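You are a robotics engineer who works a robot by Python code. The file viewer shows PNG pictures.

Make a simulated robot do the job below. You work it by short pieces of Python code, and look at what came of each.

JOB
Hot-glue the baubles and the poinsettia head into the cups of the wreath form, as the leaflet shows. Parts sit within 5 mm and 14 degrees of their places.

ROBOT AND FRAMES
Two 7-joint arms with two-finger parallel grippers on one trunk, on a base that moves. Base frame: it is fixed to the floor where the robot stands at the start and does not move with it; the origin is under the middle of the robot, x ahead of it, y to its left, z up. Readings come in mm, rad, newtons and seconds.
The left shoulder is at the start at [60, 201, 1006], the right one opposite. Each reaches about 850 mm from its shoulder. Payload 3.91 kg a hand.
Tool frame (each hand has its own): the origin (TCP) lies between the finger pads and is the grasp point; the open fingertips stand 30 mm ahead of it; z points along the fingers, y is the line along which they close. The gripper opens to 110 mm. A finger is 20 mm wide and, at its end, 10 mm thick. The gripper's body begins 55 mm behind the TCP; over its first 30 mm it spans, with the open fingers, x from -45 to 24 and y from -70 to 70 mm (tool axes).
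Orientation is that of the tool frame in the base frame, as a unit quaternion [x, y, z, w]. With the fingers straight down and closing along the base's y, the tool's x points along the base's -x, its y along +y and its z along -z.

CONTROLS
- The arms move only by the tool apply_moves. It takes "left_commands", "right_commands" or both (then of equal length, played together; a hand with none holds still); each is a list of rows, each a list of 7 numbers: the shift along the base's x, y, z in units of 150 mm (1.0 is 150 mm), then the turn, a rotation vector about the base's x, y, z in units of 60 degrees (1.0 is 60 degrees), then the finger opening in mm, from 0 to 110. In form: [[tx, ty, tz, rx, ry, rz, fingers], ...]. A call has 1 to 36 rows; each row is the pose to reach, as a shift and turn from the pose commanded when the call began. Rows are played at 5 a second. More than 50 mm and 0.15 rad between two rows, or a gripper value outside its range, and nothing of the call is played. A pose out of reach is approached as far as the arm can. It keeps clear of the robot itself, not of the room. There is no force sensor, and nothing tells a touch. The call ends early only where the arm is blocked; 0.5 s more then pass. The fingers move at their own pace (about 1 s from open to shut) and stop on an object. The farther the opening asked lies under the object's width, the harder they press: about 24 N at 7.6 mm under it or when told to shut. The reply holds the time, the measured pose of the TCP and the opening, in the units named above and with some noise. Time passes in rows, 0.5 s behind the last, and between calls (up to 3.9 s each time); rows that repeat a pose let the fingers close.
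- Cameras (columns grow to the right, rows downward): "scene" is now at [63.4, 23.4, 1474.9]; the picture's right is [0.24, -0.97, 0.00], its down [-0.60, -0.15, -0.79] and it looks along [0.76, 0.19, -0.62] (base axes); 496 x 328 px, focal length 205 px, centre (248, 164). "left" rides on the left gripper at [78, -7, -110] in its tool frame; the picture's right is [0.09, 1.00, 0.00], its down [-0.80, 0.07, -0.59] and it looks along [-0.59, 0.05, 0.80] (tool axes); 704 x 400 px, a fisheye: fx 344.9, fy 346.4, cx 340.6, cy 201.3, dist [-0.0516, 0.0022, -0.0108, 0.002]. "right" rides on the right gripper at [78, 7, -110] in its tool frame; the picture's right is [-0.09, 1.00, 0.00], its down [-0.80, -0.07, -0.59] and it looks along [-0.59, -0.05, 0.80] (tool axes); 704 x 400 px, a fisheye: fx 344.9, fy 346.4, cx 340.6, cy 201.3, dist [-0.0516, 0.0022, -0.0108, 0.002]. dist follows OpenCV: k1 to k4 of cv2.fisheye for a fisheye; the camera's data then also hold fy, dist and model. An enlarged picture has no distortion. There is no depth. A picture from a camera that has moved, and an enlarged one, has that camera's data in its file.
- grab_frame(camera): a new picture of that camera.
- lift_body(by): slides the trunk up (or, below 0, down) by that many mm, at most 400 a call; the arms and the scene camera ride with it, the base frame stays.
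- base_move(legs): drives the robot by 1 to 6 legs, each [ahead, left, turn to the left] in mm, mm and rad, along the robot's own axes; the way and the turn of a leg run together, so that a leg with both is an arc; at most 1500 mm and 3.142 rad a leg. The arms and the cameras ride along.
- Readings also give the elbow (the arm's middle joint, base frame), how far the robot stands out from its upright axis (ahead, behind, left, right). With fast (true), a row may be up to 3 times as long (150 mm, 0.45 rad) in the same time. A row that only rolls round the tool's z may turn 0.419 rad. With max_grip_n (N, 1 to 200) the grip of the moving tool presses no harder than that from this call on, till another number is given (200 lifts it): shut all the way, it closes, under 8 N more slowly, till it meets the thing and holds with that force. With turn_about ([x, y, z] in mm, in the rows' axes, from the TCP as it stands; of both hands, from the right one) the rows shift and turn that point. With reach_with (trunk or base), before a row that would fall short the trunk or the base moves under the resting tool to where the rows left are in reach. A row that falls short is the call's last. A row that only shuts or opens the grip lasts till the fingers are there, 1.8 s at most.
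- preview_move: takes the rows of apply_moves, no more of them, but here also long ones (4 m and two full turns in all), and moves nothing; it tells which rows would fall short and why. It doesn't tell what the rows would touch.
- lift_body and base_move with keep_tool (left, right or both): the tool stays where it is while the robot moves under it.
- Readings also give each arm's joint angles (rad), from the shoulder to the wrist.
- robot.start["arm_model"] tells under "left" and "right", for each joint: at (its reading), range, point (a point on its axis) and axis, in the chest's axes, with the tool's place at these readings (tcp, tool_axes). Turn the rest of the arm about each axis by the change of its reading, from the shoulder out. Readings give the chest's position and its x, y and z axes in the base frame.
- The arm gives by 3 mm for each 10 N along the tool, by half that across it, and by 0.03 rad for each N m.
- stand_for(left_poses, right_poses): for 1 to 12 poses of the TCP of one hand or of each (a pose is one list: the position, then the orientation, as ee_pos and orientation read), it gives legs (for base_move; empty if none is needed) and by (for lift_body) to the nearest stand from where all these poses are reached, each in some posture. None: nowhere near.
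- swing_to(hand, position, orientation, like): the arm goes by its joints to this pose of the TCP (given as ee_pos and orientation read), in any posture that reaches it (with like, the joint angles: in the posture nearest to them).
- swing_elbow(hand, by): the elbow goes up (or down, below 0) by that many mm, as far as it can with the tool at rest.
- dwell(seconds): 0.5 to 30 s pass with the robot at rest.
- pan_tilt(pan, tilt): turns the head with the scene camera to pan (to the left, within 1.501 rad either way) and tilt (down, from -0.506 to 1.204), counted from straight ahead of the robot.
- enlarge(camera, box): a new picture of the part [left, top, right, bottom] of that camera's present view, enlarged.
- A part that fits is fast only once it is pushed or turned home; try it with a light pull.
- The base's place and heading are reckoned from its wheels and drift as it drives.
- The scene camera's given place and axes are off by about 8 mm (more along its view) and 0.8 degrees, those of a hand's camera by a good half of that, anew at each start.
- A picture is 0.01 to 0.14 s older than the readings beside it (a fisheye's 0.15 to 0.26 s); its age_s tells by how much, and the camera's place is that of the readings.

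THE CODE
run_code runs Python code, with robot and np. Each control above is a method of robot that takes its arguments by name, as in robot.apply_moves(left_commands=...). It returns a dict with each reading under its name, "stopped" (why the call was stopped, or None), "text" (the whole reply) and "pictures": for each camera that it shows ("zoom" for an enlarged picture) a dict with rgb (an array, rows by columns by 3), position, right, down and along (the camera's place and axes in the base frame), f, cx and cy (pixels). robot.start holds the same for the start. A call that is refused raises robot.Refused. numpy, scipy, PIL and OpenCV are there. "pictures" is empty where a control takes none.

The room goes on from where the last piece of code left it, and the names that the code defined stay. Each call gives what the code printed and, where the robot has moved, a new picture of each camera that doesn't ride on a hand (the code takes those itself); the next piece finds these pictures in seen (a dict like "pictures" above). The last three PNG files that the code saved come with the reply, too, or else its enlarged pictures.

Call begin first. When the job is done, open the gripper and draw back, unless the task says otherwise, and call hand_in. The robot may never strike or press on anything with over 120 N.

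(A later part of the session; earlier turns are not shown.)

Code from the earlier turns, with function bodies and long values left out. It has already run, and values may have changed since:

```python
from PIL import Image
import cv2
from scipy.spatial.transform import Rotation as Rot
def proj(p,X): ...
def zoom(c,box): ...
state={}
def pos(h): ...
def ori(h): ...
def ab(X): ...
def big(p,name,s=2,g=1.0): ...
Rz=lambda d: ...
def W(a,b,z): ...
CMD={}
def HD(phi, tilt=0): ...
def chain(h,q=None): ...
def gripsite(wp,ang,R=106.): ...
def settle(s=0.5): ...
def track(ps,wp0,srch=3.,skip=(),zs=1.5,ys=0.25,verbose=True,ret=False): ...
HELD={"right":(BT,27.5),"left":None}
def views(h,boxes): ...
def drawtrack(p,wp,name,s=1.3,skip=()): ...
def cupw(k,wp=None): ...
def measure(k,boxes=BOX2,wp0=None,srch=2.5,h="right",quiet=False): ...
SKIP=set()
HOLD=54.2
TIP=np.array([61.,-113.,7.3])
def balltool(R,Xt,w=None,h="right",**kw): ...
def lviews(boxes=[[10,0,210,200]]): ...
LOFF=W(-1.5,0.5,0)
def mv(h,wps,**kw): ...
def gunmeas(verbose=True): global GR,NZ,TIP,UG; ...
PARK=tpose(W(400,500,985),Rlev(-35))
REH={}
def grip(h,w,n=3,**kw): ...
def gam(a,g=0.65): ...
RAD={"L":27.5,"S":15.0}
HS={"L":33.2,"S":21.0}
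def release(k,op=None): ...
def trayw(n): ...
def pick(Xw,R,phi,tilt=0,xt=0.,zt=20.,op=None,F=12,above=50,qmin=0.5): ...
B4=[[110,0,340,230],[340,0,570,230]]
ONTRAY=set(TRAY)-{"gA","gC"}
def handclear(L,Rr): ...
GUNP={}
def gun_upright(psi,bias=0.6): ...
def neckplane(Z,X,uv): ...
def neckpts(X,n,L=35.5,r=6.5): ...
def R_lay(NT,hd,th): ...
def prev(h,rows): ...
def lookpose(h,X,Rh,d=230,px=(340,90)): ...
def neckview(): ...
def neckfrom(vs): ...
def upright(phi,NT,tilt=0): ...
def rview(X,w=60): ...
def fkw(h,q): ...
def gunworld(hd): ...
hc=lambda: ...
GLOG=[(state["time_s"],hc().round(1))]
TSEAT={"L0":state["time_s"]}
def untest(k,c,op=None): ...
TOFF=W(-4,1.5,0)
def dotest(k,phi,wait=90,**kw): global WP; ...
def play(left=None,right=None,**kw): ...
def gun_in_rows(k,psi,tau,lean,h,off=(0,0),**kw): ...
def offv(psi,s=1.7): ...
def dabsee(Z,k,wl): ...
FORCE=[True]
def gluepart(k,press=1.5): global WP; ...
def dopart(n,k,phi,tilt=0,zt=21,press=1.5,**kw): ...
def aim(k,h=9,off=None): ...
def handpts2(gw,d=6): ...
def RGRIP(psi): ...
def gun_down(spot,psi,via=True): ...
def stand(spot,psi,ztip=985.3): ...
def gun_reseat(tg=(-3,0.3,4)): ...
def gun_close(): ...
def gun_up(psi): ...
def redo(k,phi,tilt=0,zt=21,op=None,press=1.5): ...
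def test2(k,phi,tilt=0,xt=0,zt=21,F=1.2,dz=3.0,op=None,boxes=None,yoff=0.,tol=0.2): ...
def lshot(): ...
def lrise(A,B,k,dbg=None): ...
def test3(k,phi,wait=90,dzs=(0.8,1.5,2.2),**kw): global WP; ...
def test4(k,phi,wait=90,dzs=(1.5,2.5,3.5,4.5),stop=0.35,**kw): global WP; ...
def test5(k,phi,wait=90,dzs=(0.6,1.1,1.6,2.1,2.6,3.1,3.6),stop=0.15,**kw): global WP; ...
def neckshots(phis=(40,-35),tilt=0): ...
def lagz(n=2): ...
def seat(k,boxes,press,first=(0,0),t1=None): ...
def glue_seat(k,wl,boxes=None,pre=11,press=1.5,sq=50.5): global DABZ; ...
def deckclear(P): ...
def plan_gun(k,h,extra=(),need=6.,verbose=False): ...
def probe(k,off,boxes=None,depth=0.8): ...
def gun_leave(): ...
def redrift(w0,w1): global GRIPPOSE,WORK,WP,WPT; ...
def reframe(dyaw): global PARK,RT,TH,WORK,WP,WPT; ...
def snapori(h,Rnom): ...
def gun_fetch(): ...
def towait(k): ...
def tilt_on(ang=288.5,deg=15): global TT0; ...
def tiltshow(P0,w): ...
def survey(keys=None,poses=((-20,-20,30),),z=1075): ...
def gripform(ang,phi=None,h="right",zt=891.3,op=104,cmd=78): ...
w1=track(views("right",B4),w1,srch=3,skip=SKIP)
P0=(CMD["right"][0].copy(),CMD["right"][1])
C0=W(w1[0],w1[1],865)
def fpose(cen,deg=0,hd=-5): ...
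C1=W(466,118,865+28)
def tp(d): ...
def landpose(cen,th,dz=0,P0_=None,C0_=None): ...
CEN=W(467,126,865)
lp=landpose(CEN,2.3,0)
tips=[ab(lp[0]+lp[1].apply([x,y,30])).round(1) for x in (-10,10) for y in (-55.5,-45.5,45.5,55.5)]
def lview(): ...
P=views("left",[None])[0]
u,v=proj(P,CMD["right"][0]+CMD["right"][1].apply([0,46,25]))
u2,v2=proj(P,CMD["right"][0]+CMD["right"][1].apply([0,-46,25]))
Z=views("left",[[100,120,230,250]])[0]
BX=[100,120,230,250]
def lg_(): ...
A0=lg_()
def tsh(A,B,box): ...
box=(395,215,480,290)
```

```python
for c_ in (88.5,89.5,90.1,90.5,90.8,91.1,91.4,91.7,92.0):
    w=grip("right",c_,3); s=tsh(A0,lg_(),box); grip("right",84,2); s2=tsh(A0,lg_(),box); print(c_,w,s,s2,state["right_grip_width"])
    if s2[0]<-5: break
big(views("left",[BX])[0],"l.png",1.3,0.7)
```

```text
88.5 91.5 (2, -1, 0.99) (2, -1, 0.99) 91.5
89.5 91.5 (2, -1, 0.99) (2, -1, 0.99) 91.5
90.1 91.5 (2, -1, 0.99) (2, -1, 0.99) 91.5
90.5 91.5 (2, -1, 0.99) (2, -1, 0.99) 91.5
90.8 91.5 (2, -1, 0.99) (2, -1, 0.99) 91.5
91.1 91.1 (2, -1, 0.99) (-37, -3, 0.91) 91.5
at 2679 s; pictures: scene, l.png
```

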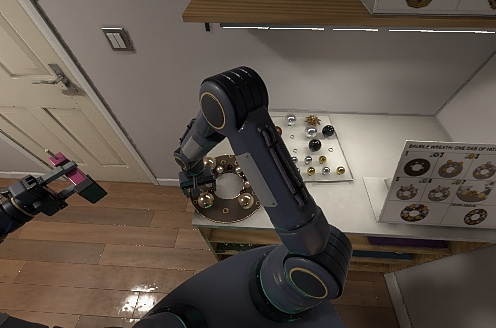

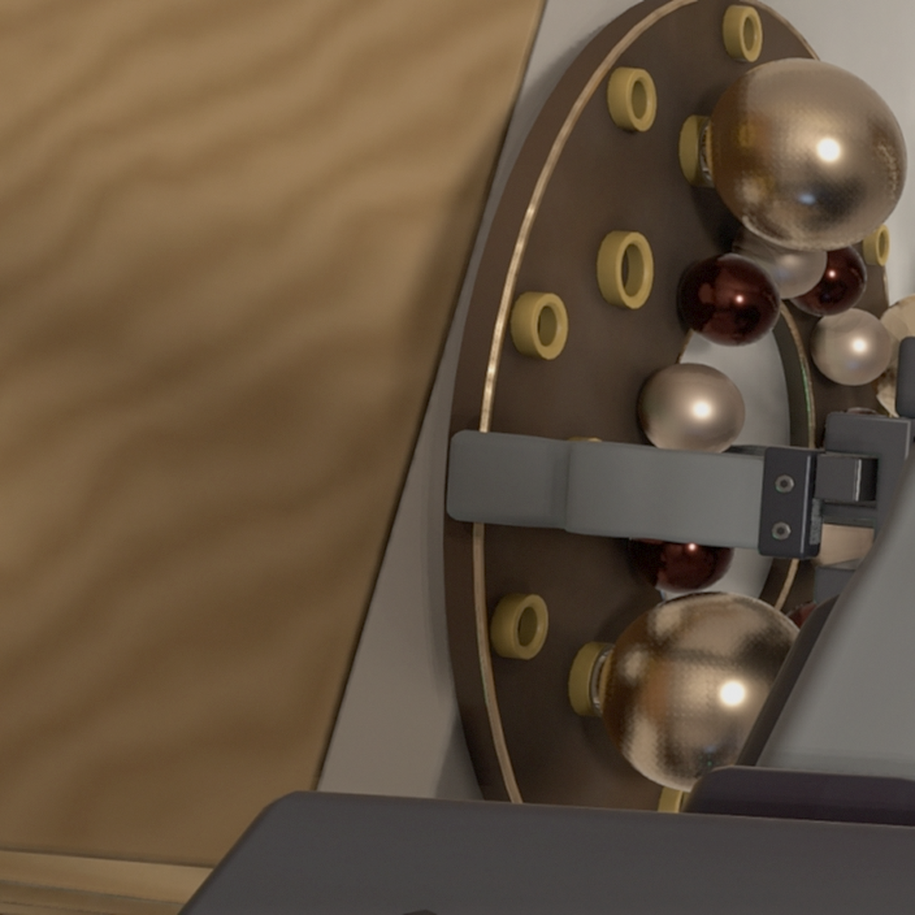

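```python
grip("right",100,3,max_grip_n=200); c=CMD["right"][0]
mv("right",[(c+[0,0,12],None)],vmax=4); mv("right",[(np.r_[c[:2],1000],None)],vmax=20); settle()
WP=track(views("right",B4),np.r_[467,126,870.3,w1[3]],srch=5,skip=SKIP); WP[2]=870.3
def to_edge(h="right",ang=71.5,zd=883.3):
    global P0,C0,WE
    w0=gripform(ang,h=h); c0=CMD[h][0].copy(); mv(h,[(c0+W(467-w0[0],207.5-w0[1],0),None)],vmax=9,acc=0.2); settle()
    w=track(views(h,B4),np.r_[466,207,w0[2:]],srch=4,skip=SKIP); assert abs(w[1]-206.5)<3.5 and state[h+"_grip_width"]>89
    grip(h,99,4); ga,gb,_=gripsite(w,ang); c=W(ga,gb,CMD[h][0][2])
    mv(h,[(c,None),(np.r_[c[:2],zd],None)],vmax=3); settle(); grip(h,94.5,2); print("deep",grip(h,78,4)); settle()
    WE=track(views(h,B4),w,srch=3,skip=SKIP); P0=(CMD[h][0].copy(),CMD[h][1]); C0=W(WE[0],WE[1],865)
    mv(h,[(P0[0]+[0,0,5],None)],vmax=1.5); settle(); w2=track(views(h,B4),WE+[0,0,5,0],srch=4,skip=SKIP,zs=5); assert abs(w2[2]-WE[2]-5)<1.5
    mv(h,[fpose(C0+[0,0,28])],vmax=5); settle(); w2=track(views(h,B4),WE+[0,0,28,0],srch=4,skip=SKIP,zs=5); assert abs(w2[2]-WE[2]-28)<1.5
def tilt_up(deg=16):
    mv("right",[fpose(C1)],vmax=12,acc=0.2); play(right=[tp(d) for d in np.linspace(0,deg,25)]); settle(1.5)
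    tiltshow(P0,WE); big(zoom("scene",[170,130,290,250]),"s.png",1.5,0.7)
def tilt_back(deg=16,cen=(467,127),yaw=None):
    global WP
    play(right=[tp(d) for d in np.linspace(deg,0,21)]); mv("right",[fpose(C0+[0,0,28])],vmax=12,acc=0.2); settle()
    mv("right",[fpose(C0+[0,0,3])],vmax=5); mv("right",[fpose(C0+[0,0,-0.3])],vmax=0.8); settle()
    grip("right",99,4); c=CMD["right"][0].copy(); mv("right",[(np.r_[c[:2],891.3],None)],vmax=3); grip("right",94.5,2); grip("right",78,4); settle()
    w=track(views("right",B4),WE,srch=3,skip=SKIP); Rr=Rz(0 if yaw is None else yaw-w[3]); c=CMD["right"][0]
    mv("right",[(W(cen[0],cen[1],0)+Rr.apply(c-W(w[0],w[1],0)),Rr*CMD["right"][1])],vmax=9,acc=0.2); settle()
    grip("right",102,4); c=CMD["right"][0]; mv("right",[(c+[0,0,12],None)],vmax=4); mv("right",[(np.r_[c[:2],1010],None)],vmax=20); settle()
    WP=track(views("right",B4),np.r_[cen,870.3,w[3] if yaw is None else yaw],srch=5,skip=SKIP); WP[2]=870.3
to_edge(); tilt_up()
```

```text
track [467.269 125.688 870.751   3.17 ] n 523/576 rms 1.28
track [467.593 125.657 870.067   3.163] n 447/495 rms 1.22
track [466.889 125.828 870.592   3.129] n 316/345 rms 1.18
[-2.515 -1.964  0.2  ]
form grip 90.8
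track [465.138 205.859 870.812   1.977] n 120/135 rms 1.04
deep 90.9
track [465.072 204.9   870.624   1.959] n 115/121 rms 1.16
track [465.061 204.985 875.673   1.976] n 109/123 rms 1.43
track [465.096 204.903 898.51    1.949] n 116/123 rms 1.04
at 2717 s; pictures: scene, l.png, s.png
```

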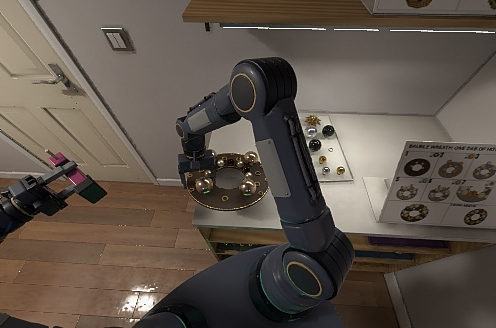

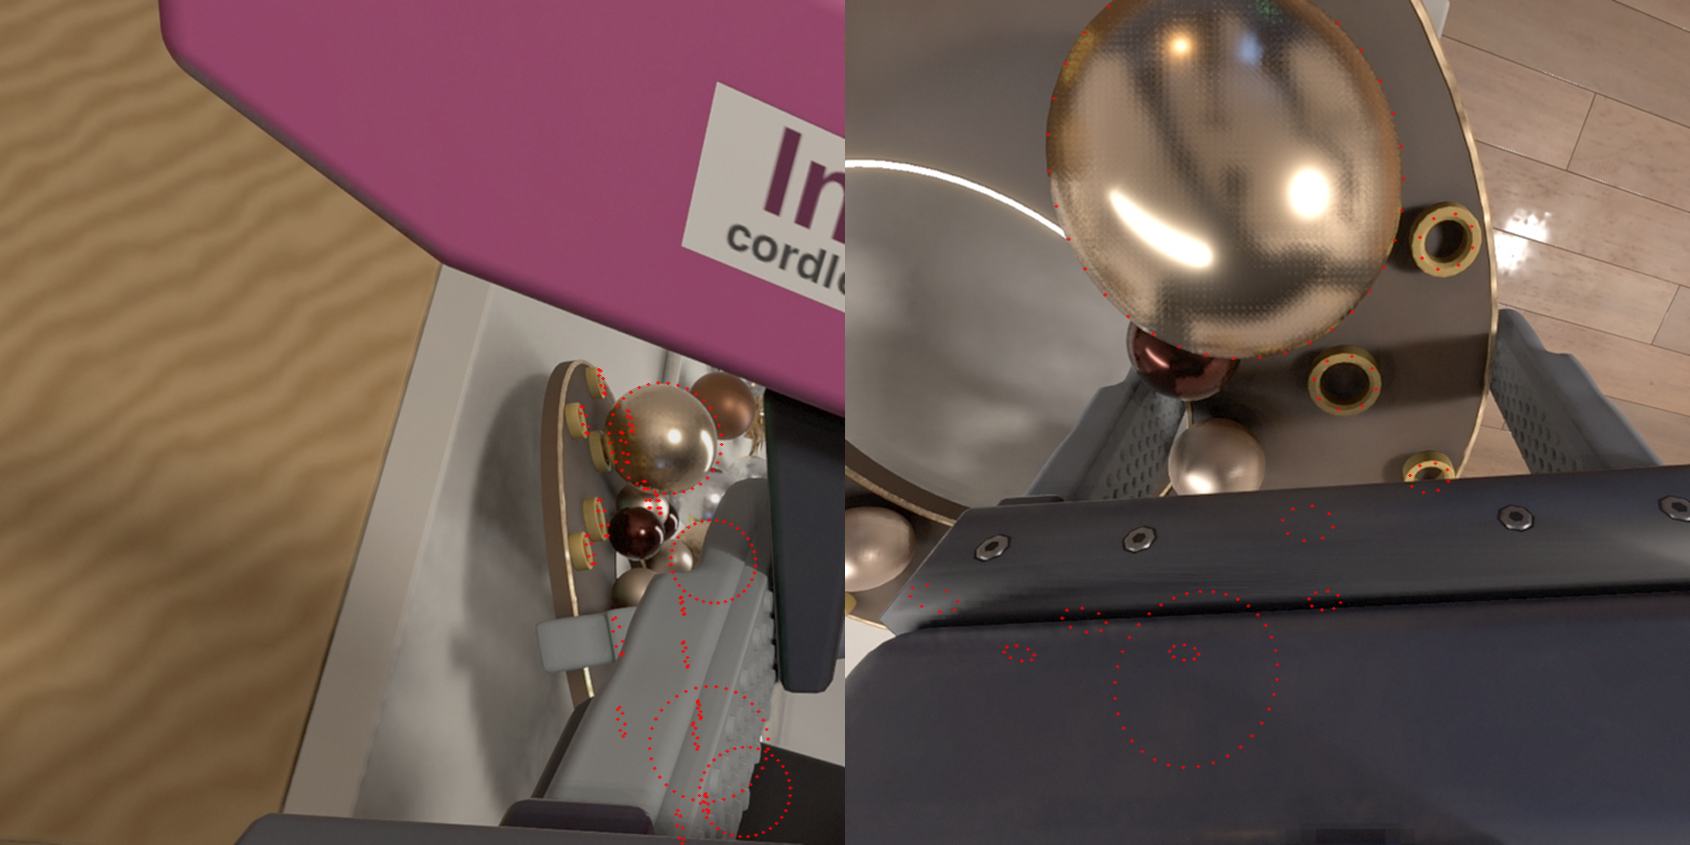

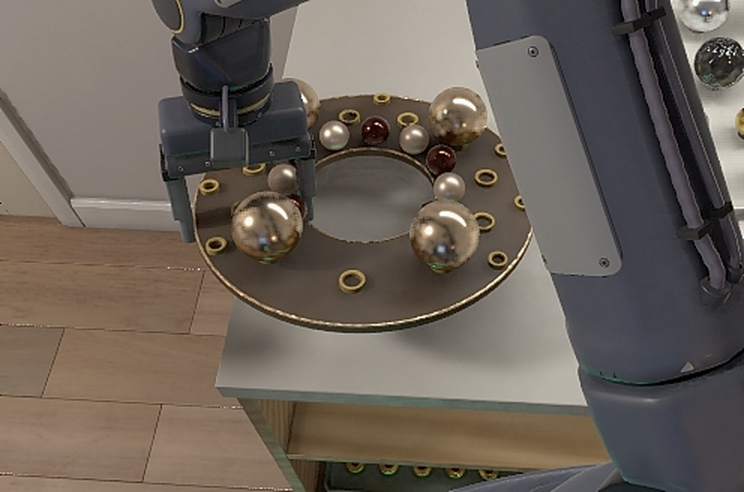

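```python
tilt_back(cen=(467,118))
mv("left",[PARK],vmax=30); settle(); gunmeas(); print(hc())
import time
order=[("sA","L1"),("sB","L4"),("sC","L7"),("cu","L5"),("kA","L2"),("kB","L8")]+[("ss%d"%(i+1),"S%d"%(2*i)) for i in range(5)]+[("sg%d"%(i+1),"S%d"%(2*i+1)) for i in range(4)]+[(None,"P")]
ex=[]
for n,k in order:
    t=time.time()
    try: print(k,plan_gun(k,11,extra=ex),round(time.time()-t,1))
    except Exception as e: print(k,"fail",e)
    ex.append(k)
    if len(ex)>=6: break
```

```text
track [465.207 204.871 870.385   1.908] n 125/134 rms 1.14
track [466.423 119.065 870.862   1.885] n 540/618 rms 1.22
 gun tip [  82.182 -107.388    1.695] rot [ 2.7 -1.3  8.2] res 0.85 w 55.8
[-0.004 -2.165  5.281]
L1 (-40, 0, 0, 7.7) 2.1
L4 fail no gun pose
L7 (-30, 3, 0, 9.6) 3.9
L5 fail no gun pose
L2 (-50, 0, 12, 6.5) 3.2
L8 (-50, 0, 0, 11.0) 5.6
at 2746 s; pictures: scene, 3245_zoom.png, 3246_zoom.png, 3249_zoom.png
```

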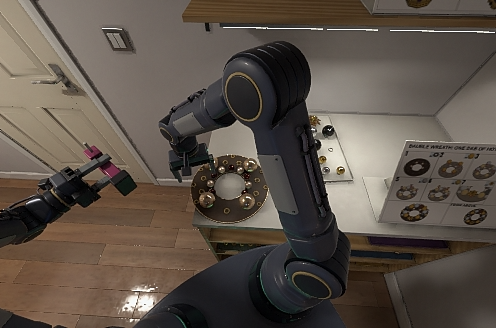

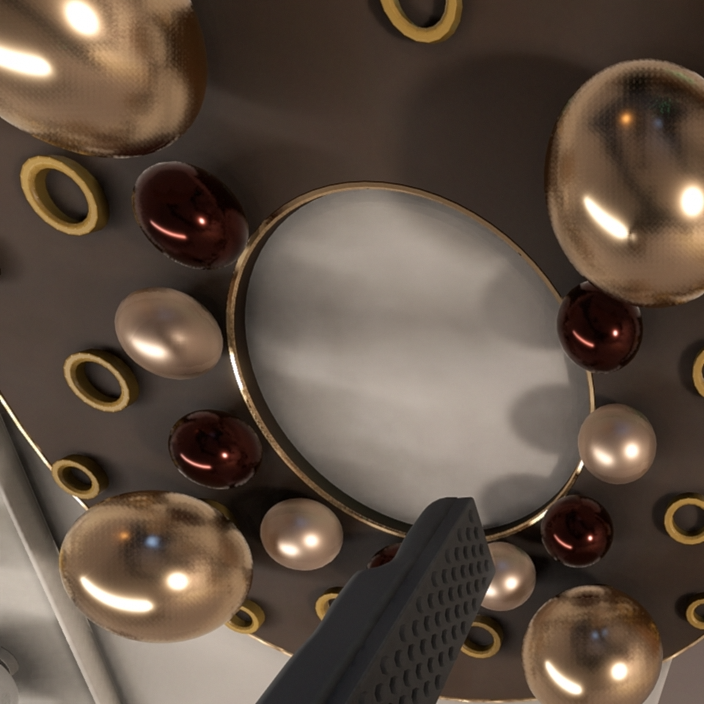

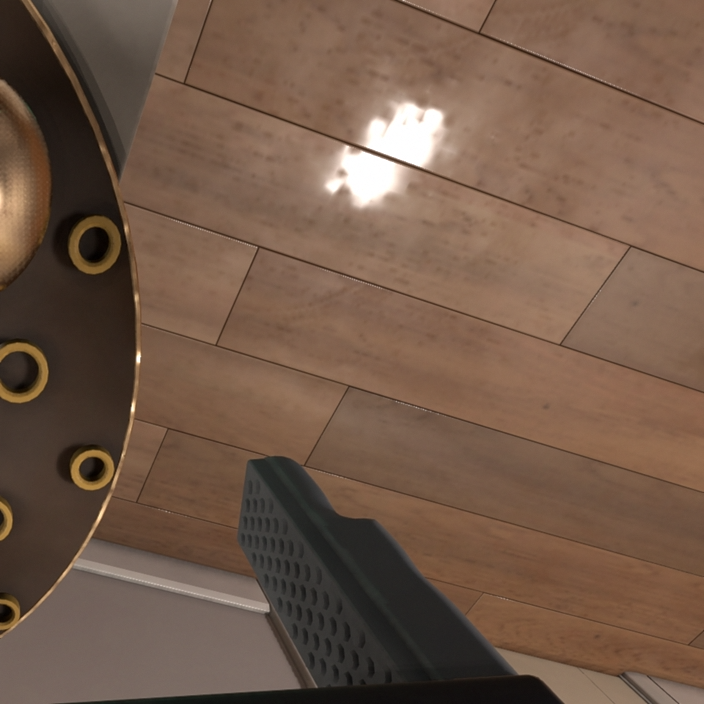

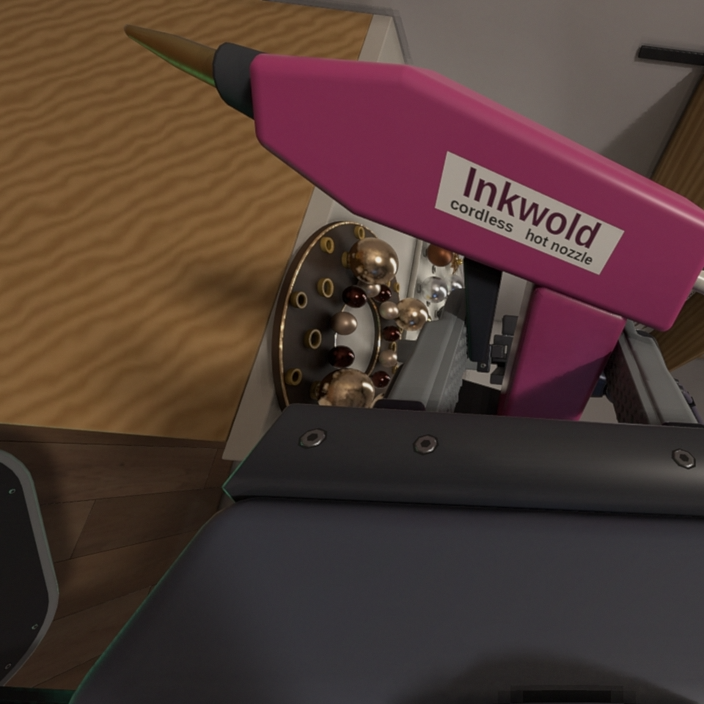

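```python
try: print(plan_gun("L4",11,extra=["L1"],verbose=True))
except Exception as e: print(e)
print(state["left_joints"] if "left_joints" in state else [k for k in state])
```

```text
er arm; short by 11.0 mm and 0.0 rad; th
(46.8, -40, 9, 20, 11.3) left hand would fall short: row 4, 5, 6, 7 (row 4: the arm would meet the other arm; short by 74.0 mm and 0.07 rad; the 
(46.5, -50, 15, 0, 10.6) left hand would fall short: row 4, 5, 6, 7 (row 4: the arm would meet the other arm; short by 81.0 mm and 0.07 rad; the 
(46.2, -20, 6, 20, 11.5) left hand would fall short: row 3, 4, 5, 6, 7 (row 3: the arm would meet the other arm; short by 5.0 mm and 0.0 rad; ano
(46.2, -60, 6, 20, 11.5) left hand would fall short: row 3, 4, 5, 6 (row 3: the arm would meet the other arm; short by 15.0 mm and 0.017 rad; the
(46.199999999999996, -20, 9, 12, 10.1) left hand would fall short: row 3, 4, 5, 6, 7 (row 3: the arm would meet the other arm; short by 19.0 mm and 0.017 rad; 
(46.199999999999996, -60, 9, 12, 11.3) left hand would fall short: row 4, 5, 6, 7 (row 4: the arm would meet the other arm; short by 65.0 mm and 0.087 rad; the
(45.9, -70, 12, 0, 10.7) left hand would fall short: row 3, 4, 5, 6 (row 3: the arm would meet the other arm; short by 17.0 mm and 0.035 rad; the
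(45.3, -30, 9, 20, 11.3) left hand would fall short: row 4, 5, 6, 7 (row 4: the arm would meet the other arm; short by 81.0 mm and 0.07 rad; the 
(45.3, -50, 12, 12, 11.1) left hand would fall short: row 3, 4, 5, 6, 7 (row 3: the arm would meet the other arm; short by 4.0 mm and 0.0 rad; the
(45.3, -50, 9, 20, 11.3) left hand would fall short: row 4, 5, 6, 7 (row 4: the arm would meet the other arm; short by 65.0 mm and 0.087 rad; the
(45.0, -60, 15, 0, 10.4) left hand would fall short: row 4, 5, 6, 7 (row 4: the arm would meet the other arm; short by 68.0 mm and 0.087 rad; the
(44.7, -70, 6, 20, 11.5) left hand would fall short: row 4, 5, 6 (row 4: the arm would meet the other arm; short by 51.0 mm and 0.105 rad; the la
(44.699999999999996, -70, 9, 12, 11.3) left hand would fall short: row 3, 4, 5, 6 (row 3: the arm would meet the other arm; short by 24.0 mm and 0.035 rad; the
(44.4, -40, 15, 12, 6.1) left hand would fall short: row 3, 4, 5, 6, 7 (row 3: the arm would meet the other arm; short by 15.0 mm and 0.017 rad; 
(44.4, -40, 12, 20, 11.2) left hand would fall short: row 4, 5, 6, 7 (row 4: the arm would meet the other arm; short by 78.0 mm and 0.07 rad; the 
(44.1, -30, 12, 16, 11.2) left hand would fall short: row 3, 4, 5, 6, 7 (row 3: the arm would meet the other arm; short by 13.0 mm and 0.017 rad; 
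(43.8, -20, 12, 12, 9.6) left hand would fall short: row 3, 4, 5, 6, 7 (row 3: the arm would meet the other arm; short by 23.0 mm and 0.017 rad; 
(43.8, -20, 9, 20, 11.3) left hand would fall short: row 3, 4, 5, 6, 7 (row 3: the arm would meet the other arm; short by 7.0 mm and 0.017 rad; t
(43.8, -60, 12, 12, 11.1) left hand would fall short: row 4, 5, 6, 7 (row 4: the arm would meet the other arm; short by 72.0 mm and 0.087 rad; the
(43.8, -60, 9, 20, 11.3) left hand would fall short: row 4, 5, 6, 7 (row 4: the arm would meet the other arm; short by 54.0 mm and 0.07 rad; the 
(43.5, -70, 15, 0, 10.6) left hand would fall short: row 4, 5, 6, 7 (row 4: the arm would meet the other arm; short by 54.0 mm and 0.105 rad; the
(42.9, -30, 12, 20, 11.2) left hand would fall short: row 3, 4, 5, 6, 7 (row 3: the arm would meet the other arm; short by 5.0 mm and 0.0 rad; the
(42.9, -50, 15, 12, 11.0) left hand would fall short: row 3, 4, 5, 6, 7 (row 3: the arm would meet the other arm; short by 9.0 mm and 0.0 rad; the
(42.9, -50, 12, 20, 11.2) left hand would fall short: row 4, 5, 6, 7 (row 4: the arm would meet the other arm; short by 71.0 mm and 0.087 rad; the
(42.3, -70, 15, -4, 9.4) left hand would fall short: row 4, 5, 6, 7 (row 4: the arm would meet the other arm; short by 41.0 mm and 0.07 rad; the 
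(42.3, -70, 12, 12, 11.1) left hand would fall short: row 4, 5, 6, 7 (row 4: the arm would meet the other arm; short by 61.0 mm and 0.105 rad; the
(42.3, -70, 9, 20, 11.3) left hand would fall short: row 3, 4, 5, 6 (row 3: the arm would meet the other arm; short by 4.0 mm and 0.0 rad; the la
(42.0, -40, 15, 20, 11.0) left hand would fall short: row 3, 4, 5, 6, 7 (row 3: the arm would meet the other arm; short by 4.0 mm and 0.0 rad; the
(np.float64(41.89754032481207), -50, 3, 8, 4.8) left hand would fall short: row 4, 5, 6, 7 (row 4: the arm would meet the other arm; short by 60.0 mm and 0.052 rad; the
(41.7, -30, 15, 16, 11.0) left hand would fall short: row 3, 4, 5, 6, 7 (row 3: the arm would meet the other arm; short by 15.0 mm and 0.017 rad; 
(41.4, -20, 15, 12, 9.3) left hand would fall short: row 3, 4, 5, 6, 7 (row 3: the arm would meet the other arm; short by 25.0 mm and 0.017 rad; 
(41.4, -20, 12, 20, 11.2) left hand would fall short: row 3, 4, 5, 6, 7 (row 3: the arm would meet the other arm; short by 9.0 mm and 0.017 rad; t
(41.4, -60, 15, 12, 11.0) left hand would fall short: row 4, 5, 6, 7 (row 4: the arm would meet the other arm; short by 79.0 mm and 0.105 rad; the
(41.4, -60, 12, 20, 11.2) left hand would fall short: row 4, 5, 6, 7 (row 4: the arm would meet the other arm; short by 62.0 mm and 0.087 rad; the
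(40.5, -30, 15, 20, 11.0) left hand would fall short: row 3, 4, 5, 6, 7 (row 3: the arm would meet the other arm; short by 8.0 mm and 0.0 rad; the
(40.5, -50, 15, 20, 11.0) left hand would fall short: row 4, 5, 6, 7 (row 4: the arm would meet the other arm; short by 77.0 mm and 0.105 rad; the
(39.9, -70, 15, 12, 11.0) left hand would fall short: row 4, 5, 6, 7 (row 4: the arm would meet the other arm; short by 69.0 mm and 0.122 rad; the
(39.9, -70, 12, 20, 11.2) left hand would fall short: row 4, 5, 6, 7 (row 4: the arm would meet the other arm; short by 51.0 mm and 0.087 rad; the
(np.float64(39.218335764020246), -40, 0, 8, 4.2) left hand would fall short: row 4, 5, 6, 7 (row 4: the arm would meet the other arm; short by 64.0 mm and 0.035 rad; ano
(39.0, -20, 15, 20, 11.0) left hand would fall short: row 3, 4, 5, 6, 7 (row 3: the arm would meet the other arm; short by 9.0 mm and 0.017 rad; t
(39.0, -60, 15, 20, 11.0) left hand would fall short: row 4, 5, 6, 7 (row 4: the arm would meet the other arm; short by 70.0 mm and 0.105 rad; the
(np.float64(37.65427171447073), -60, 12, -4, 5.1) left hand would fall short: row 4, 5, 6, 7 (row 4: the arm would meet the other arm; short by 47.0 mm and 0.07 rad; the 
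(37.5, -70, 15, 20, 11.0) left hand would fall short: row 4, 5, 6, 7 (row 4: the arm would meet the other arm; short by 62.0 mm and 0.122 rad; the
(np.float64(35.587177534398435), -50, 9, -4, 4.5) left hand would fall short: row 4, 5, 6, 7 (row 4: the arm would meet the other arm; short by 53.0 mm and 0.052 rad; ano
(np.float64(35.188775285945006), -20, 0, 8, 4.1) left hand would fall short: row 3, 4, 5, 6, 7 (row 3: the arm would meet the other arm; short by 7.0 mm and 0.0 rad; ano
(np.float64(31.673921514742137), -40, 3, -4, 3.5) left hand would fall short: row 4, 5, 6, 7 (row 4: the arm would meet the other arm; short by 29.0 mm and 0.017 rad; ano
(np.float64(29.96206635693006), -30, 3, 8, 3.6) left hand would fall short: row 3, 4, 5, 6, 7 (row 3: the arm would meet the other arm; short by 5.0 mm and 0.0 rad; ano
(np.float64(28.38544834734349), -40, 12, 8, 4.0) left hand would fall short: row 3, 4, 5, 6, 7 (row 3: the arm would meet the other arm; short by 13.0 mm and 0.0 rad; th
(np.float64(27.64719954352971), -20, 3, 8, 3.5) left hand would fall short: row 3, 4, 5, 6, 7 (row 3: the arm would meet the other arm; short by 14.0 mm and 0.017 rad; 
(np.float64(27.01596745901571), -50, 12, -4, 3.9) left hand would fall short: row 4, 5, 6, 7 (row 4: the arm would meet the other arm; short by 63.0 mm and 0.052 rad; ano
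no gun pose
['stopped', 'text', 'time_s', 'left_ee_pos', 'left_orientation', 'left_grip_width', 'left_joint angles', 'left_elbow', 'right_ee_pos', 'right_orientation', 'right_grip_width', 'right_joint angles', 'right_elbow', 'trunk travel left (down, up)', 'robot x, y, heading', 'stands out', 'chest position', 'chest axes', 'head pan, tilt', 'pictures']
at 2746 s; pictures: scene
```

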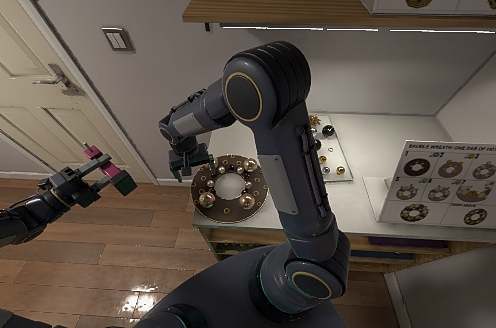

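```python
mv("right",[(W(600,-80,1010),HD(5.4))]); 
ex=[]
for n,k in order:
    t=time.time()
    try: print(k,plan_gun(k,11,extra=ex),round(time.time()-t,1))
    except Exception as e: print(k,"fail",e)
    ex.append(k)
    if len(ex)>=6: break
print(state["right_joint angles"])
```

```text
L1 (-40, 0, 0, 7.7) 2.4
L4 (-40, 3, 4, 7.8) 2.3
L7 (-30, 3, 0, 9.6) 4.2
L5 (-40, 0, 12, 11.6) 2.6
L2 (-50, 0, 12, 6.5) 3.0
L8 (-50, 0, 0, 11.0) 5.0
[0.058, 0.497, -0.414, 1.642, -0.164, 0.902, 0.12]
at 2749 s; pictures: scene
```

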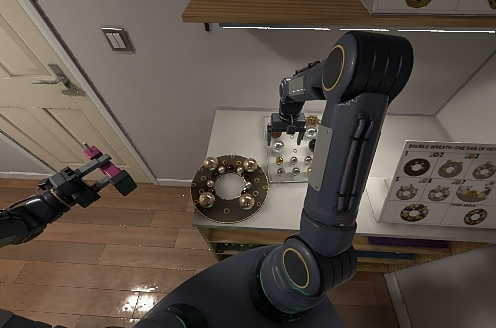

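```python
ex=[k for n,k in order[:6]]
for n,k in order[6:]:
    try: print(k,plan_gun(k,11,extra=ex))
    except Exception as e: print(k,"fail",e)
    if k!="P": ex.append(k)
print(chain("right"))
```

```text
S0 (-20, 0, 16, 4.6)
S2 (-20, 0, 24, 5.0)
S4 (-40, 0, 16, 7.6)
S6 (-20, 0, 0, 8.2)
S8 (-60, 0, 12, 6.3)
S1 (-40, 0, 24, 5.2)
S3 (-40, 3, 24, 6.8)
S5 (-60, 0, 20, 7.3)
S7 (-50, 0, 0, 8.3)
P (-50, 0, 12, 6.4)
[array([ 163.961, -117.719, 1133.181]), array([ 358.972, -131.639, 1408.841]), array([ 598.157,  -80.621, 1214.978]), array([ 597.838,  -81.076, 1009.978])]
at 2749 s; pictures: scene
```

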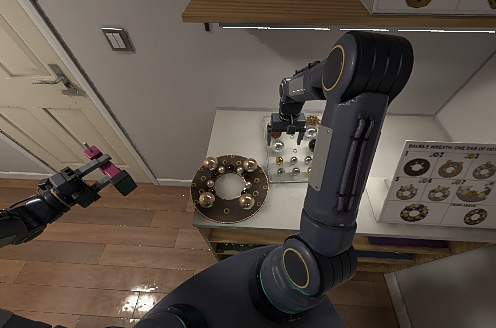

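```python
def rehearse(k,phi,H,tilt=0,h=11,wait=True):
    global WP
    Rh=HD(phi,tilt); X0,R=HELD["right"]; tcp=cupw(k)+[0,0,H]-Rh.apply(X0)
    mv("right",[(np.r_[CMD["right"][0][:2],max(CMD["right"][0][2],1010)],None),(np.r_[tcp[:2],1010],Rh)]); settle()
    if k!="P":
        X,q,Zt=balltool(R,X0); print(" in hand",X,round(q,2))
        if q>0.6: HELD["right"]=(X,R)
    e,w,ps,st=measure(k,srch=4); WP=w.copy(); WP[2]=870.3
    hov=CMD["right"][0]-np.r_[e[:2],0]; REH[k]=dict(hov=hov,R=Rh,z=CMD["right"][0][2]-(e[2]-H),H=H,first=(0.2,0))
    if wait: plan(k,h)
def plan(k,h=11):
    GUNP[k]=(-40,0,0,0); towait(k); GUNP[k]=plan_gun(k,h); print(" gun plan",GUNP[k]); towait(k)
a=pick(trayw("sA")+TOFF,RAD["L"],5.4,zt=21); ONTRAY.discard("sA"); Image.fromarray(a).save("r.png")
rehearse("L1",18.5+WP[3],HS["L"],wait=False); print(state["right_joint angles"])
big(views("right",[None])[0],"v.png",1.5,0.7)
```

```text
hover [657.229 -69.503 898.175] [656.795 -69.503 899.2  ] 0.92
 at [657.192 -69.408 898.934] [-0.334  0.113 -0.001] 0.88
 held [-0.858 -0.064 20.761] 0.97 54.8 54.8
 in hand [-0.896 -0.044 20.806] 0.86
  part-cup [ -0.133   0.417 117.7  ] wp [466.661 118.704 871.495   1.918] n 417 frac 0.88 rms 1.22
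[-0.604, 0.742, -0.26, 1.677, -0.192, 0.883, 0.71]
at 2762 s; pictures: scene, r.png, v.png
```

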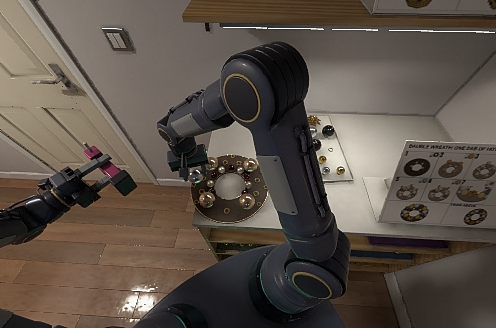

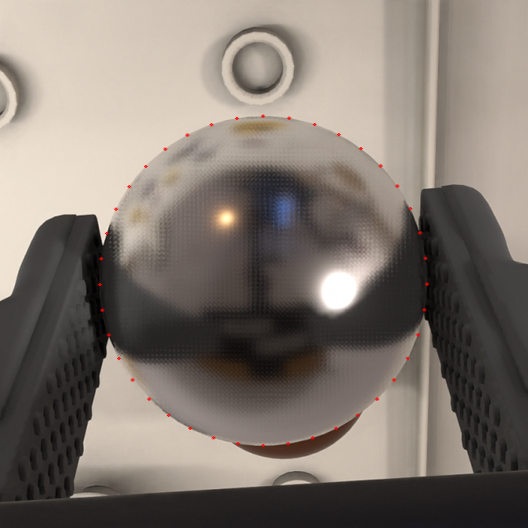

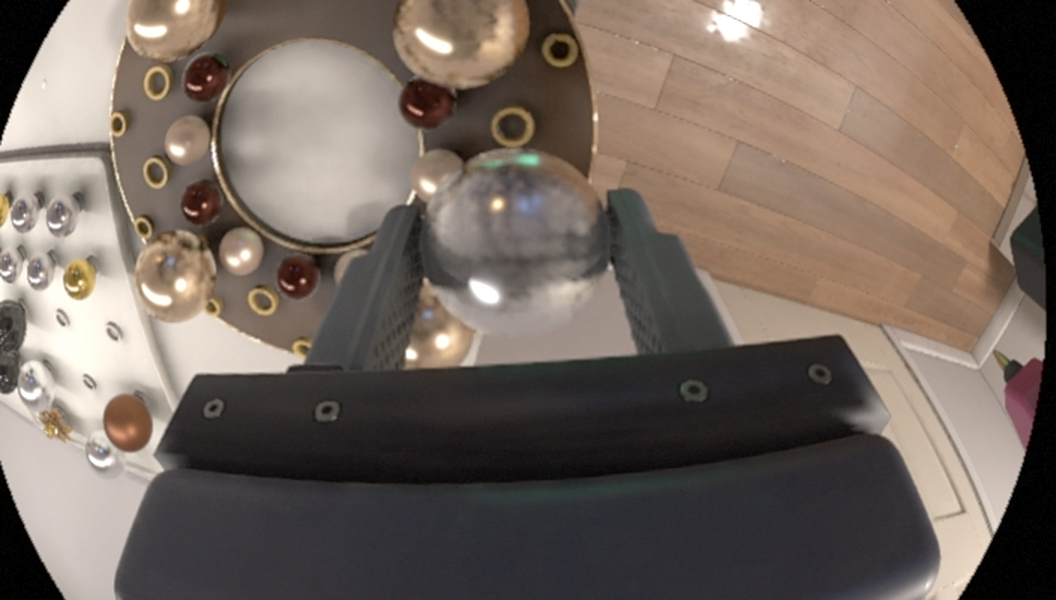

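```python
lg=probe("L1",(0.2,0)); plan("L1")
```

```text
off (0.2, 0) above rim [ 0.2  0.3 -6.8] down [ 0.5 -0.2 -1.3] lag -0.3 form [466.7 119.4 871.    1.8]
 gun plan (-40, 0, 0, 7.7)
at 2772 s; pictures: scene, 3640_zoom.png, 3645_zoom.png, 3646_zoom.png
```

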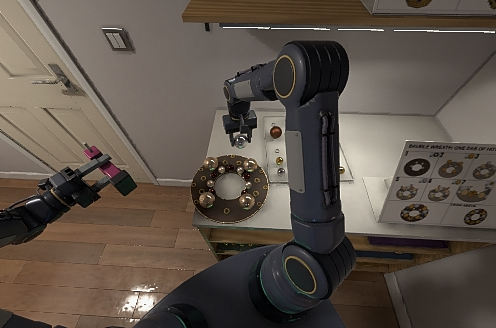

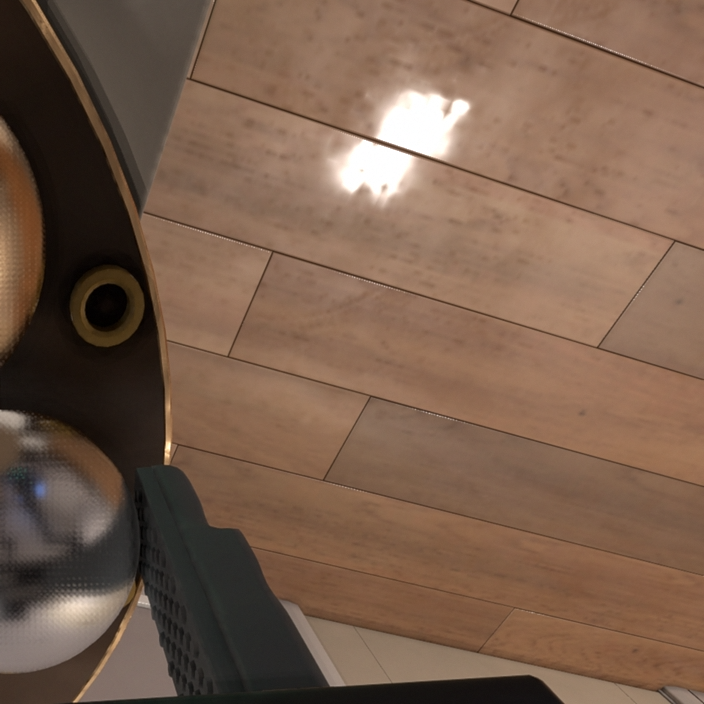

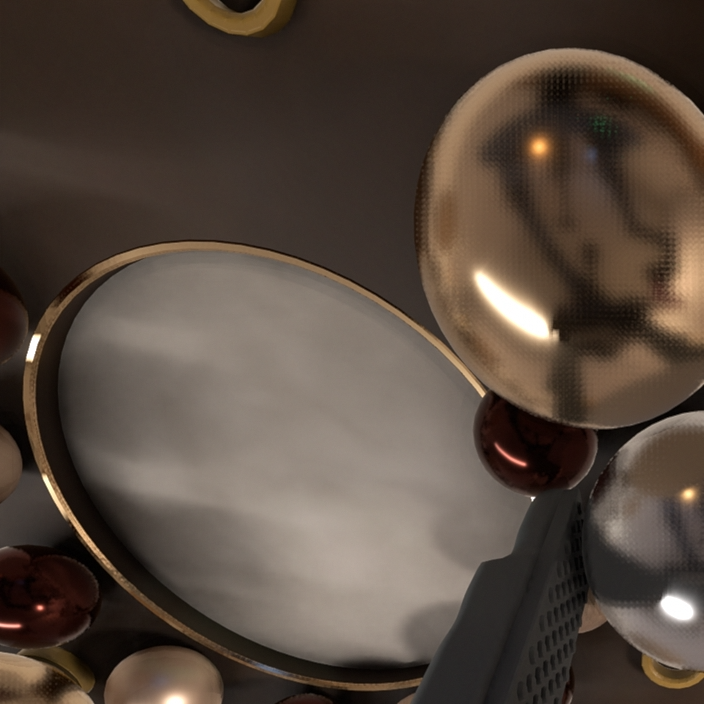

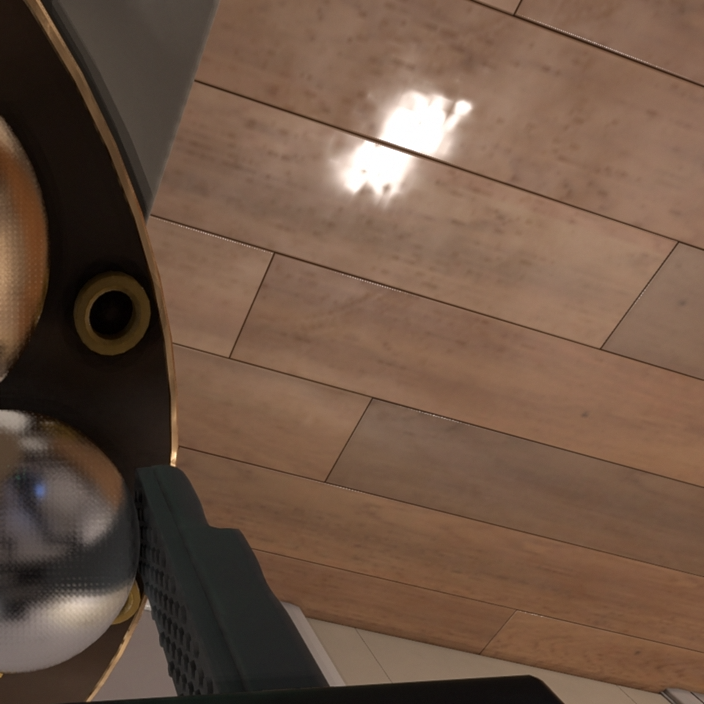

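```python
def aim(k,h=9,off=None):
    psi,tau,lean,cl=GUNP[k]; off=offv(psi) if off is None else off
    rows=gun_in_rows(k,psi,tau,lean,h+28,off,wmax=0.07,acc=0.25); off=W(off[0],off[1],0)
    c=handclear(rows,[tuple(CMD["right"])]); assert c>25,c
    play(left=rows); settle()
    for it in range(7):
        gunmeas(it==0); ps=lviews([[20,0,190,170]]); wl,obs,fr,n,rms=track(ps,np.r_[WP[:3]+ab(LOFF),WP[3]-0.25],srch=4,zs=2,ret=True,verbose=False,skip=SKIP)
        e=CMD["left"][0]+ps[0]["Rm"].apply(TIP)-cupw(k,wl)-off; print(" tip-cup",ab(e).round(1),"wl",wl.round(1),n,round(fr,2),round(rms,2),"lag",ab(pos("left")-CMD["left"][0]).round(1))
        if n<30 or fr<0.4 or np.hypot(*e[:2])>12 or abs(wl[2]-870)>3.2: drawtrack(ps[0],wl,"err.png"); raise RuntimeError("aim lost")
        if np.hypot(*e[:2])<0.9 and abs(e[2]-h)<2: break
        c=CMD["left"][0]; hz=h+9 if (it==0 and cl<8) else h
        mv("left",[(c-np.r_[e[:2],0],None),(c-e+[0,0,hz],None)],vmax=10,acc=0.25); settle()
    return ps[0],wl
gluepart("L1")
```

```text
gun tip [  83.35  -106.64     1.038] rot [ 2.5 -0.2  8.8] res 0.80 w 55.8
 tip-cup [-1.  -0.6 37.7] wl [465.7 119.9 869.7   1.6] 248 0.75 1.7 lag [-0.4 -0.7  0.1]
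 tip-cup [-0.1  0.1 18.6] wl [466.  120.  869.3   1.5] 236 0.75 1.67 lag [ 1.3 -0.7  2. ]
 tip-cup [ 0.  -0.2  9. ] wl [465.9 120.  869.2   1.5] 213 0.72 1.53 lag [ 1.3 -1.2  0.9]
 rows 11 11 hand clearance 54
 dab seen 0.000 -> 0.130 [1.8 0.1] w 53.2
  part-cup [-0.811  0.562 43.7  ] wp [467.231 118.539 870.994   1.868] n 174 frac 0.93 rms 1.23
 try (0, 0) lag 2.7 then [2.7] at 5.0 s
  part-cup [-0.028 -0.056 32.543] wp [467.091 118.619 869.153   1.9  ] n 139 frac 0.93 rms 1.17
track [466.195 118.386 870.791   2.102] n 494/547 rms 1.17
 placed L1 free [ 0.009 -0.066 32.95 ] at seat z [ 0.259 -0.002 32.2  ] 0.89
 gun tip [  81.918 -108.009    0.998] rot [ 2.6 -0.1  7.6] res 0.80 w 55.9
[ 0.949 -1.903  5.978]
at 2791 s; pictures: scene, dab.png, r.png
```

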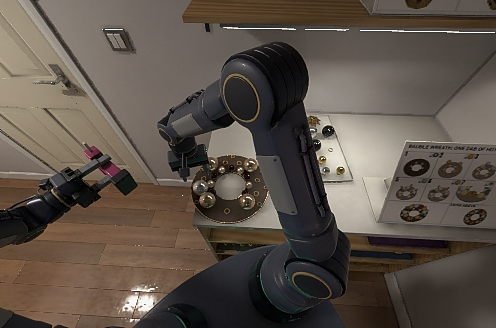

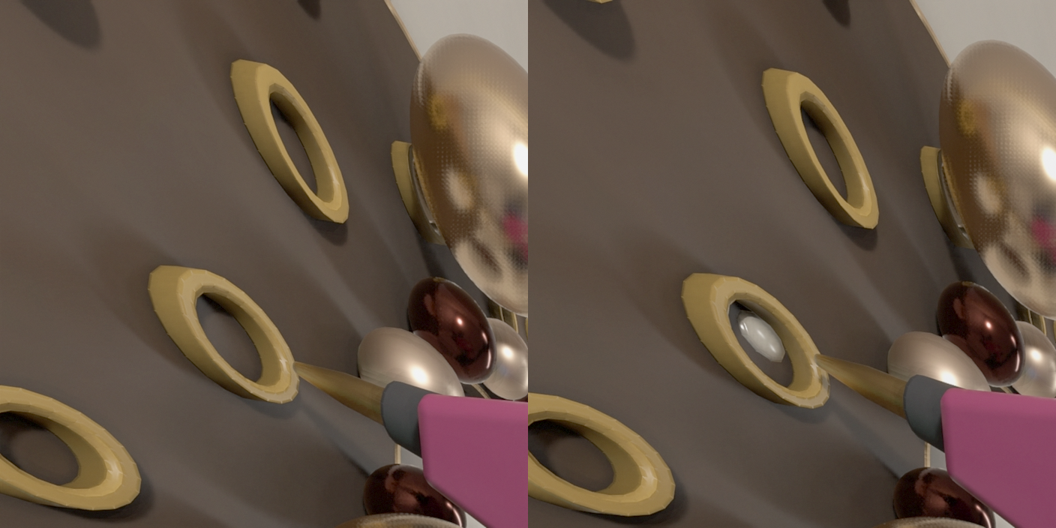

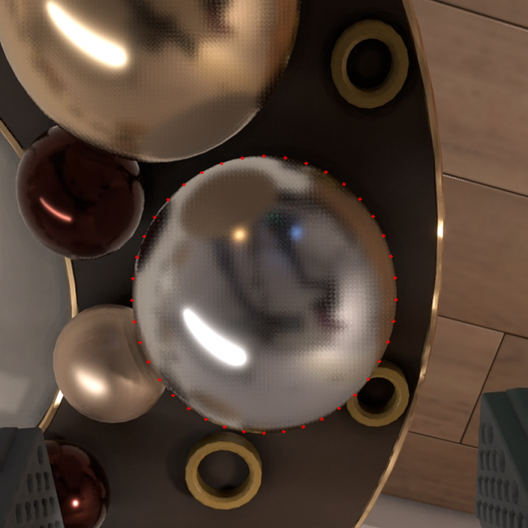

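```python
def prepL(n,k,phi,tilt=0,zt=21,pphi=5.4,**kw):
    a=pick(trayw(n)+TOFF,RAD[k[0]],pphi,tilt=tilt,zt=zt,**kw); ONTRAY.discard(n); Image.fromarray(a).save("p.png")
    rehearse(k,phi+WP[3],HS[k[0]],tilt=tilt,wait=False); print(" q",state["right_joint angles"])
    lg=probe(k,(0.2,0)); plan(k); return lg
print(ab(trayw("sB")+TOFF))
lg=prepL("sB","L4",-74.5)
```

```text
[ 754.894 -219.898  899.2  ]
 hover [ 755.634 -218.613  899.28 ] [ 755.667 -218.611  899.2  ] 0.88
 at [ 756.565 -220.052  898.99 ] [-0.756 -1.534 -0.006] 0.91
 at [ 756.675 -219.771  899.119] [-0.198  0.266 -0.   ] 0.96
 held [ 0.407 -0.127 20.844] 0.93 54.7 54.7
 in hand [ 0.254 -0.121 21.19 ] 0.96
  part-cup [ -1.492   0.4   119.312] wp [468.704 117.938 869.498   1.985] n 389 frac 0.87 rms 1.36
 q [-0.492, 0.848, -0.635, 1.421, 0.134, 0.997, 1.761]
 off (0.2, 0) above rim [-0.   0.4 -6.1] down [-0.1  0.3 -0.9] lag -0.1 form [467.5 119.  870.2   2.1]
 gun plan (-40, 3, 4, 6.9)
at 2819 s; pictures: scene, p.png
```

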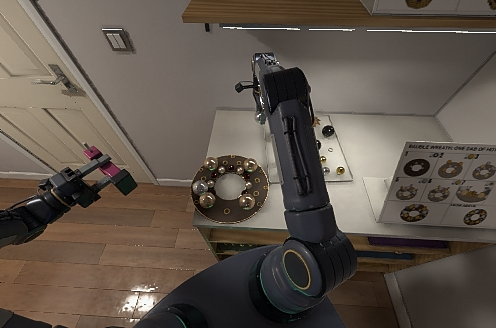

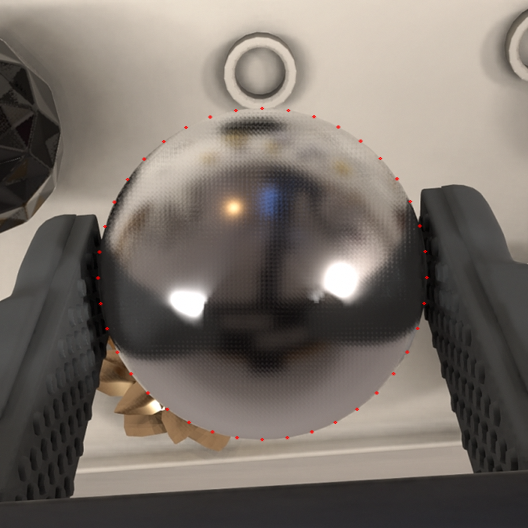

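```python
gluepart("L4")
```

```text
gun tip [  82.819 -107.571    1.571] rot [ 2.4 -0.1  7.9] res 0.84 w 55.9
 tip-cup [ 2.5 -3.7 37.5] wl [465.8 122.1 869.8   1.8] 176 0.87 1.23 lag [ 1.4 -2.3 -1.2]
 tip-cup [-0.5  0.7 17.9] wl [466.3 121.4 869.9   1.8] 150 0.88 1.25 lag [ 0.4 -2.4 -0.1]
 tip-cup [-0.9  1.6 10.5] wl [467.2 119.8 868.4   1.9] 132 0.89 1.16 lag [-1.2 -0.5  1.7]
 tip-cup [0.2 0.4 8.4] wl [466.9 119.4 868.9   1.8] 131 0.89 1.15 lag [-0.9  1.3  0.5]
 rows 13 11 hand clearance 88
 dab seen 0.000 -> 0.028 [ 0.4 -1.4] w 52.7
Traceback (most recent call last):
  File "code228", line 1, in <module>
    gluepart("L4")
    ~~~~~~~~^^^^^^
  File "code161", line 49, in gluepart
    e,w=glue_seat(k,wl,press=press); a=release(k); Image.fromarray(a).save("r.png"); TSEAT[k]=state["time_s"]; WP=np.r_[w[:2],870.3,w[3]]
        ~~~~~~~~~^^^^^^^^^^^^^^^^^^
  File "code181", line 42, in glue_seat
    grip("left",HOLD,1); raise RuntimeError("no dab seen")
                         ^^^^^^^^^^^^^^^^^^^^^^^^^^^^^^^^^
RuntimeError: no dab seen
at 2830 s; pictures: scene, dab.png
```

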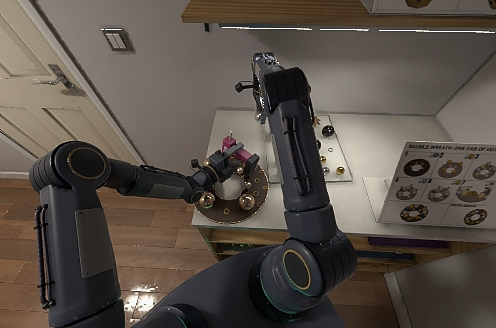

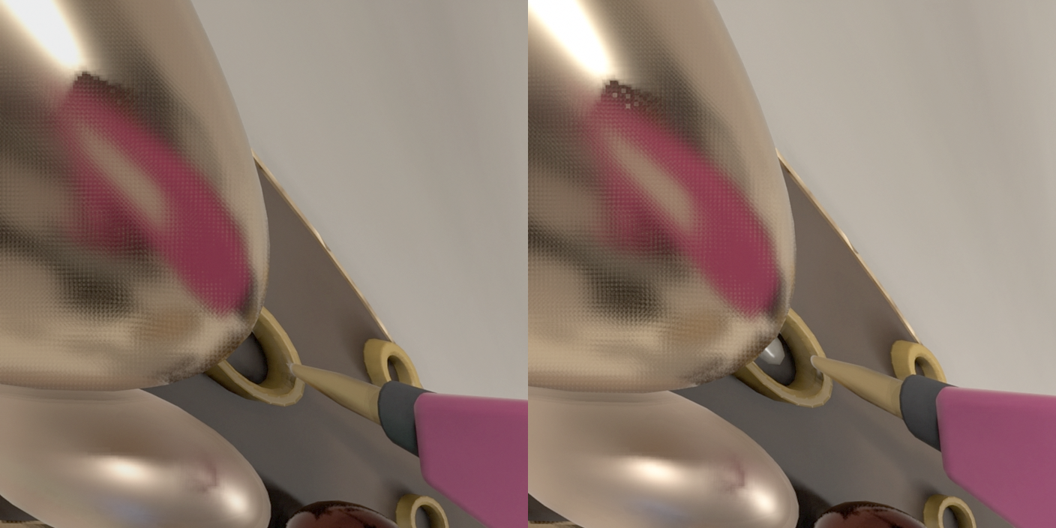

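```python
def finishpart(k,wl,press=1.5):
    global WP
    e,w=glue_seat(k,wl,press=press); a=release(k); Image.fromarray(a).save("r.png"); TSEAT[k]=state["time_s"]; WP=np.r_[w[:2],870.3,w[3]]
    gunmeas(); print(hc()); GLOG.append((state["time_s"],hc().round(1)))
wl=DABZ[3]; grip("left",HOLD,2); FORCE[0]=True
try: finishpart("L4",wl)
finally: FORCE[0]=False
```

```text
rows 13 11 hand clearance 88
 dab seen 0.033 -> 0.031 [ 1.7 -1.7] w 53.0
  part-cup [-0.109 -1.065 41.475] wp [467.969 120.038 871.224   2.006] n 200 frac 0.87 rms 1.37
 try (0, 0) lag 1.4 then [1.4] at 5.2 s
  part-cup [ 0.18   0.826 32.314] wp [467.809 119.194 869.61    2.086] n 184 frac 0.90 rms 1.33
track [466.964 119.019 870.503   2.061] n 450/509 rms 1.40
 placed L4 free [-0.231  0.736 32.733] at seat z [-0.196  0.556 32.2  ] 0.84
 gun tip [  82.241 -108.652    0.918] rot [2.6 0.4 6.9] res 0.84 w 55.6
[ 2.445 -1.691  6.519]
at 2842 s; pictures: scene, dab.png, r.png
```

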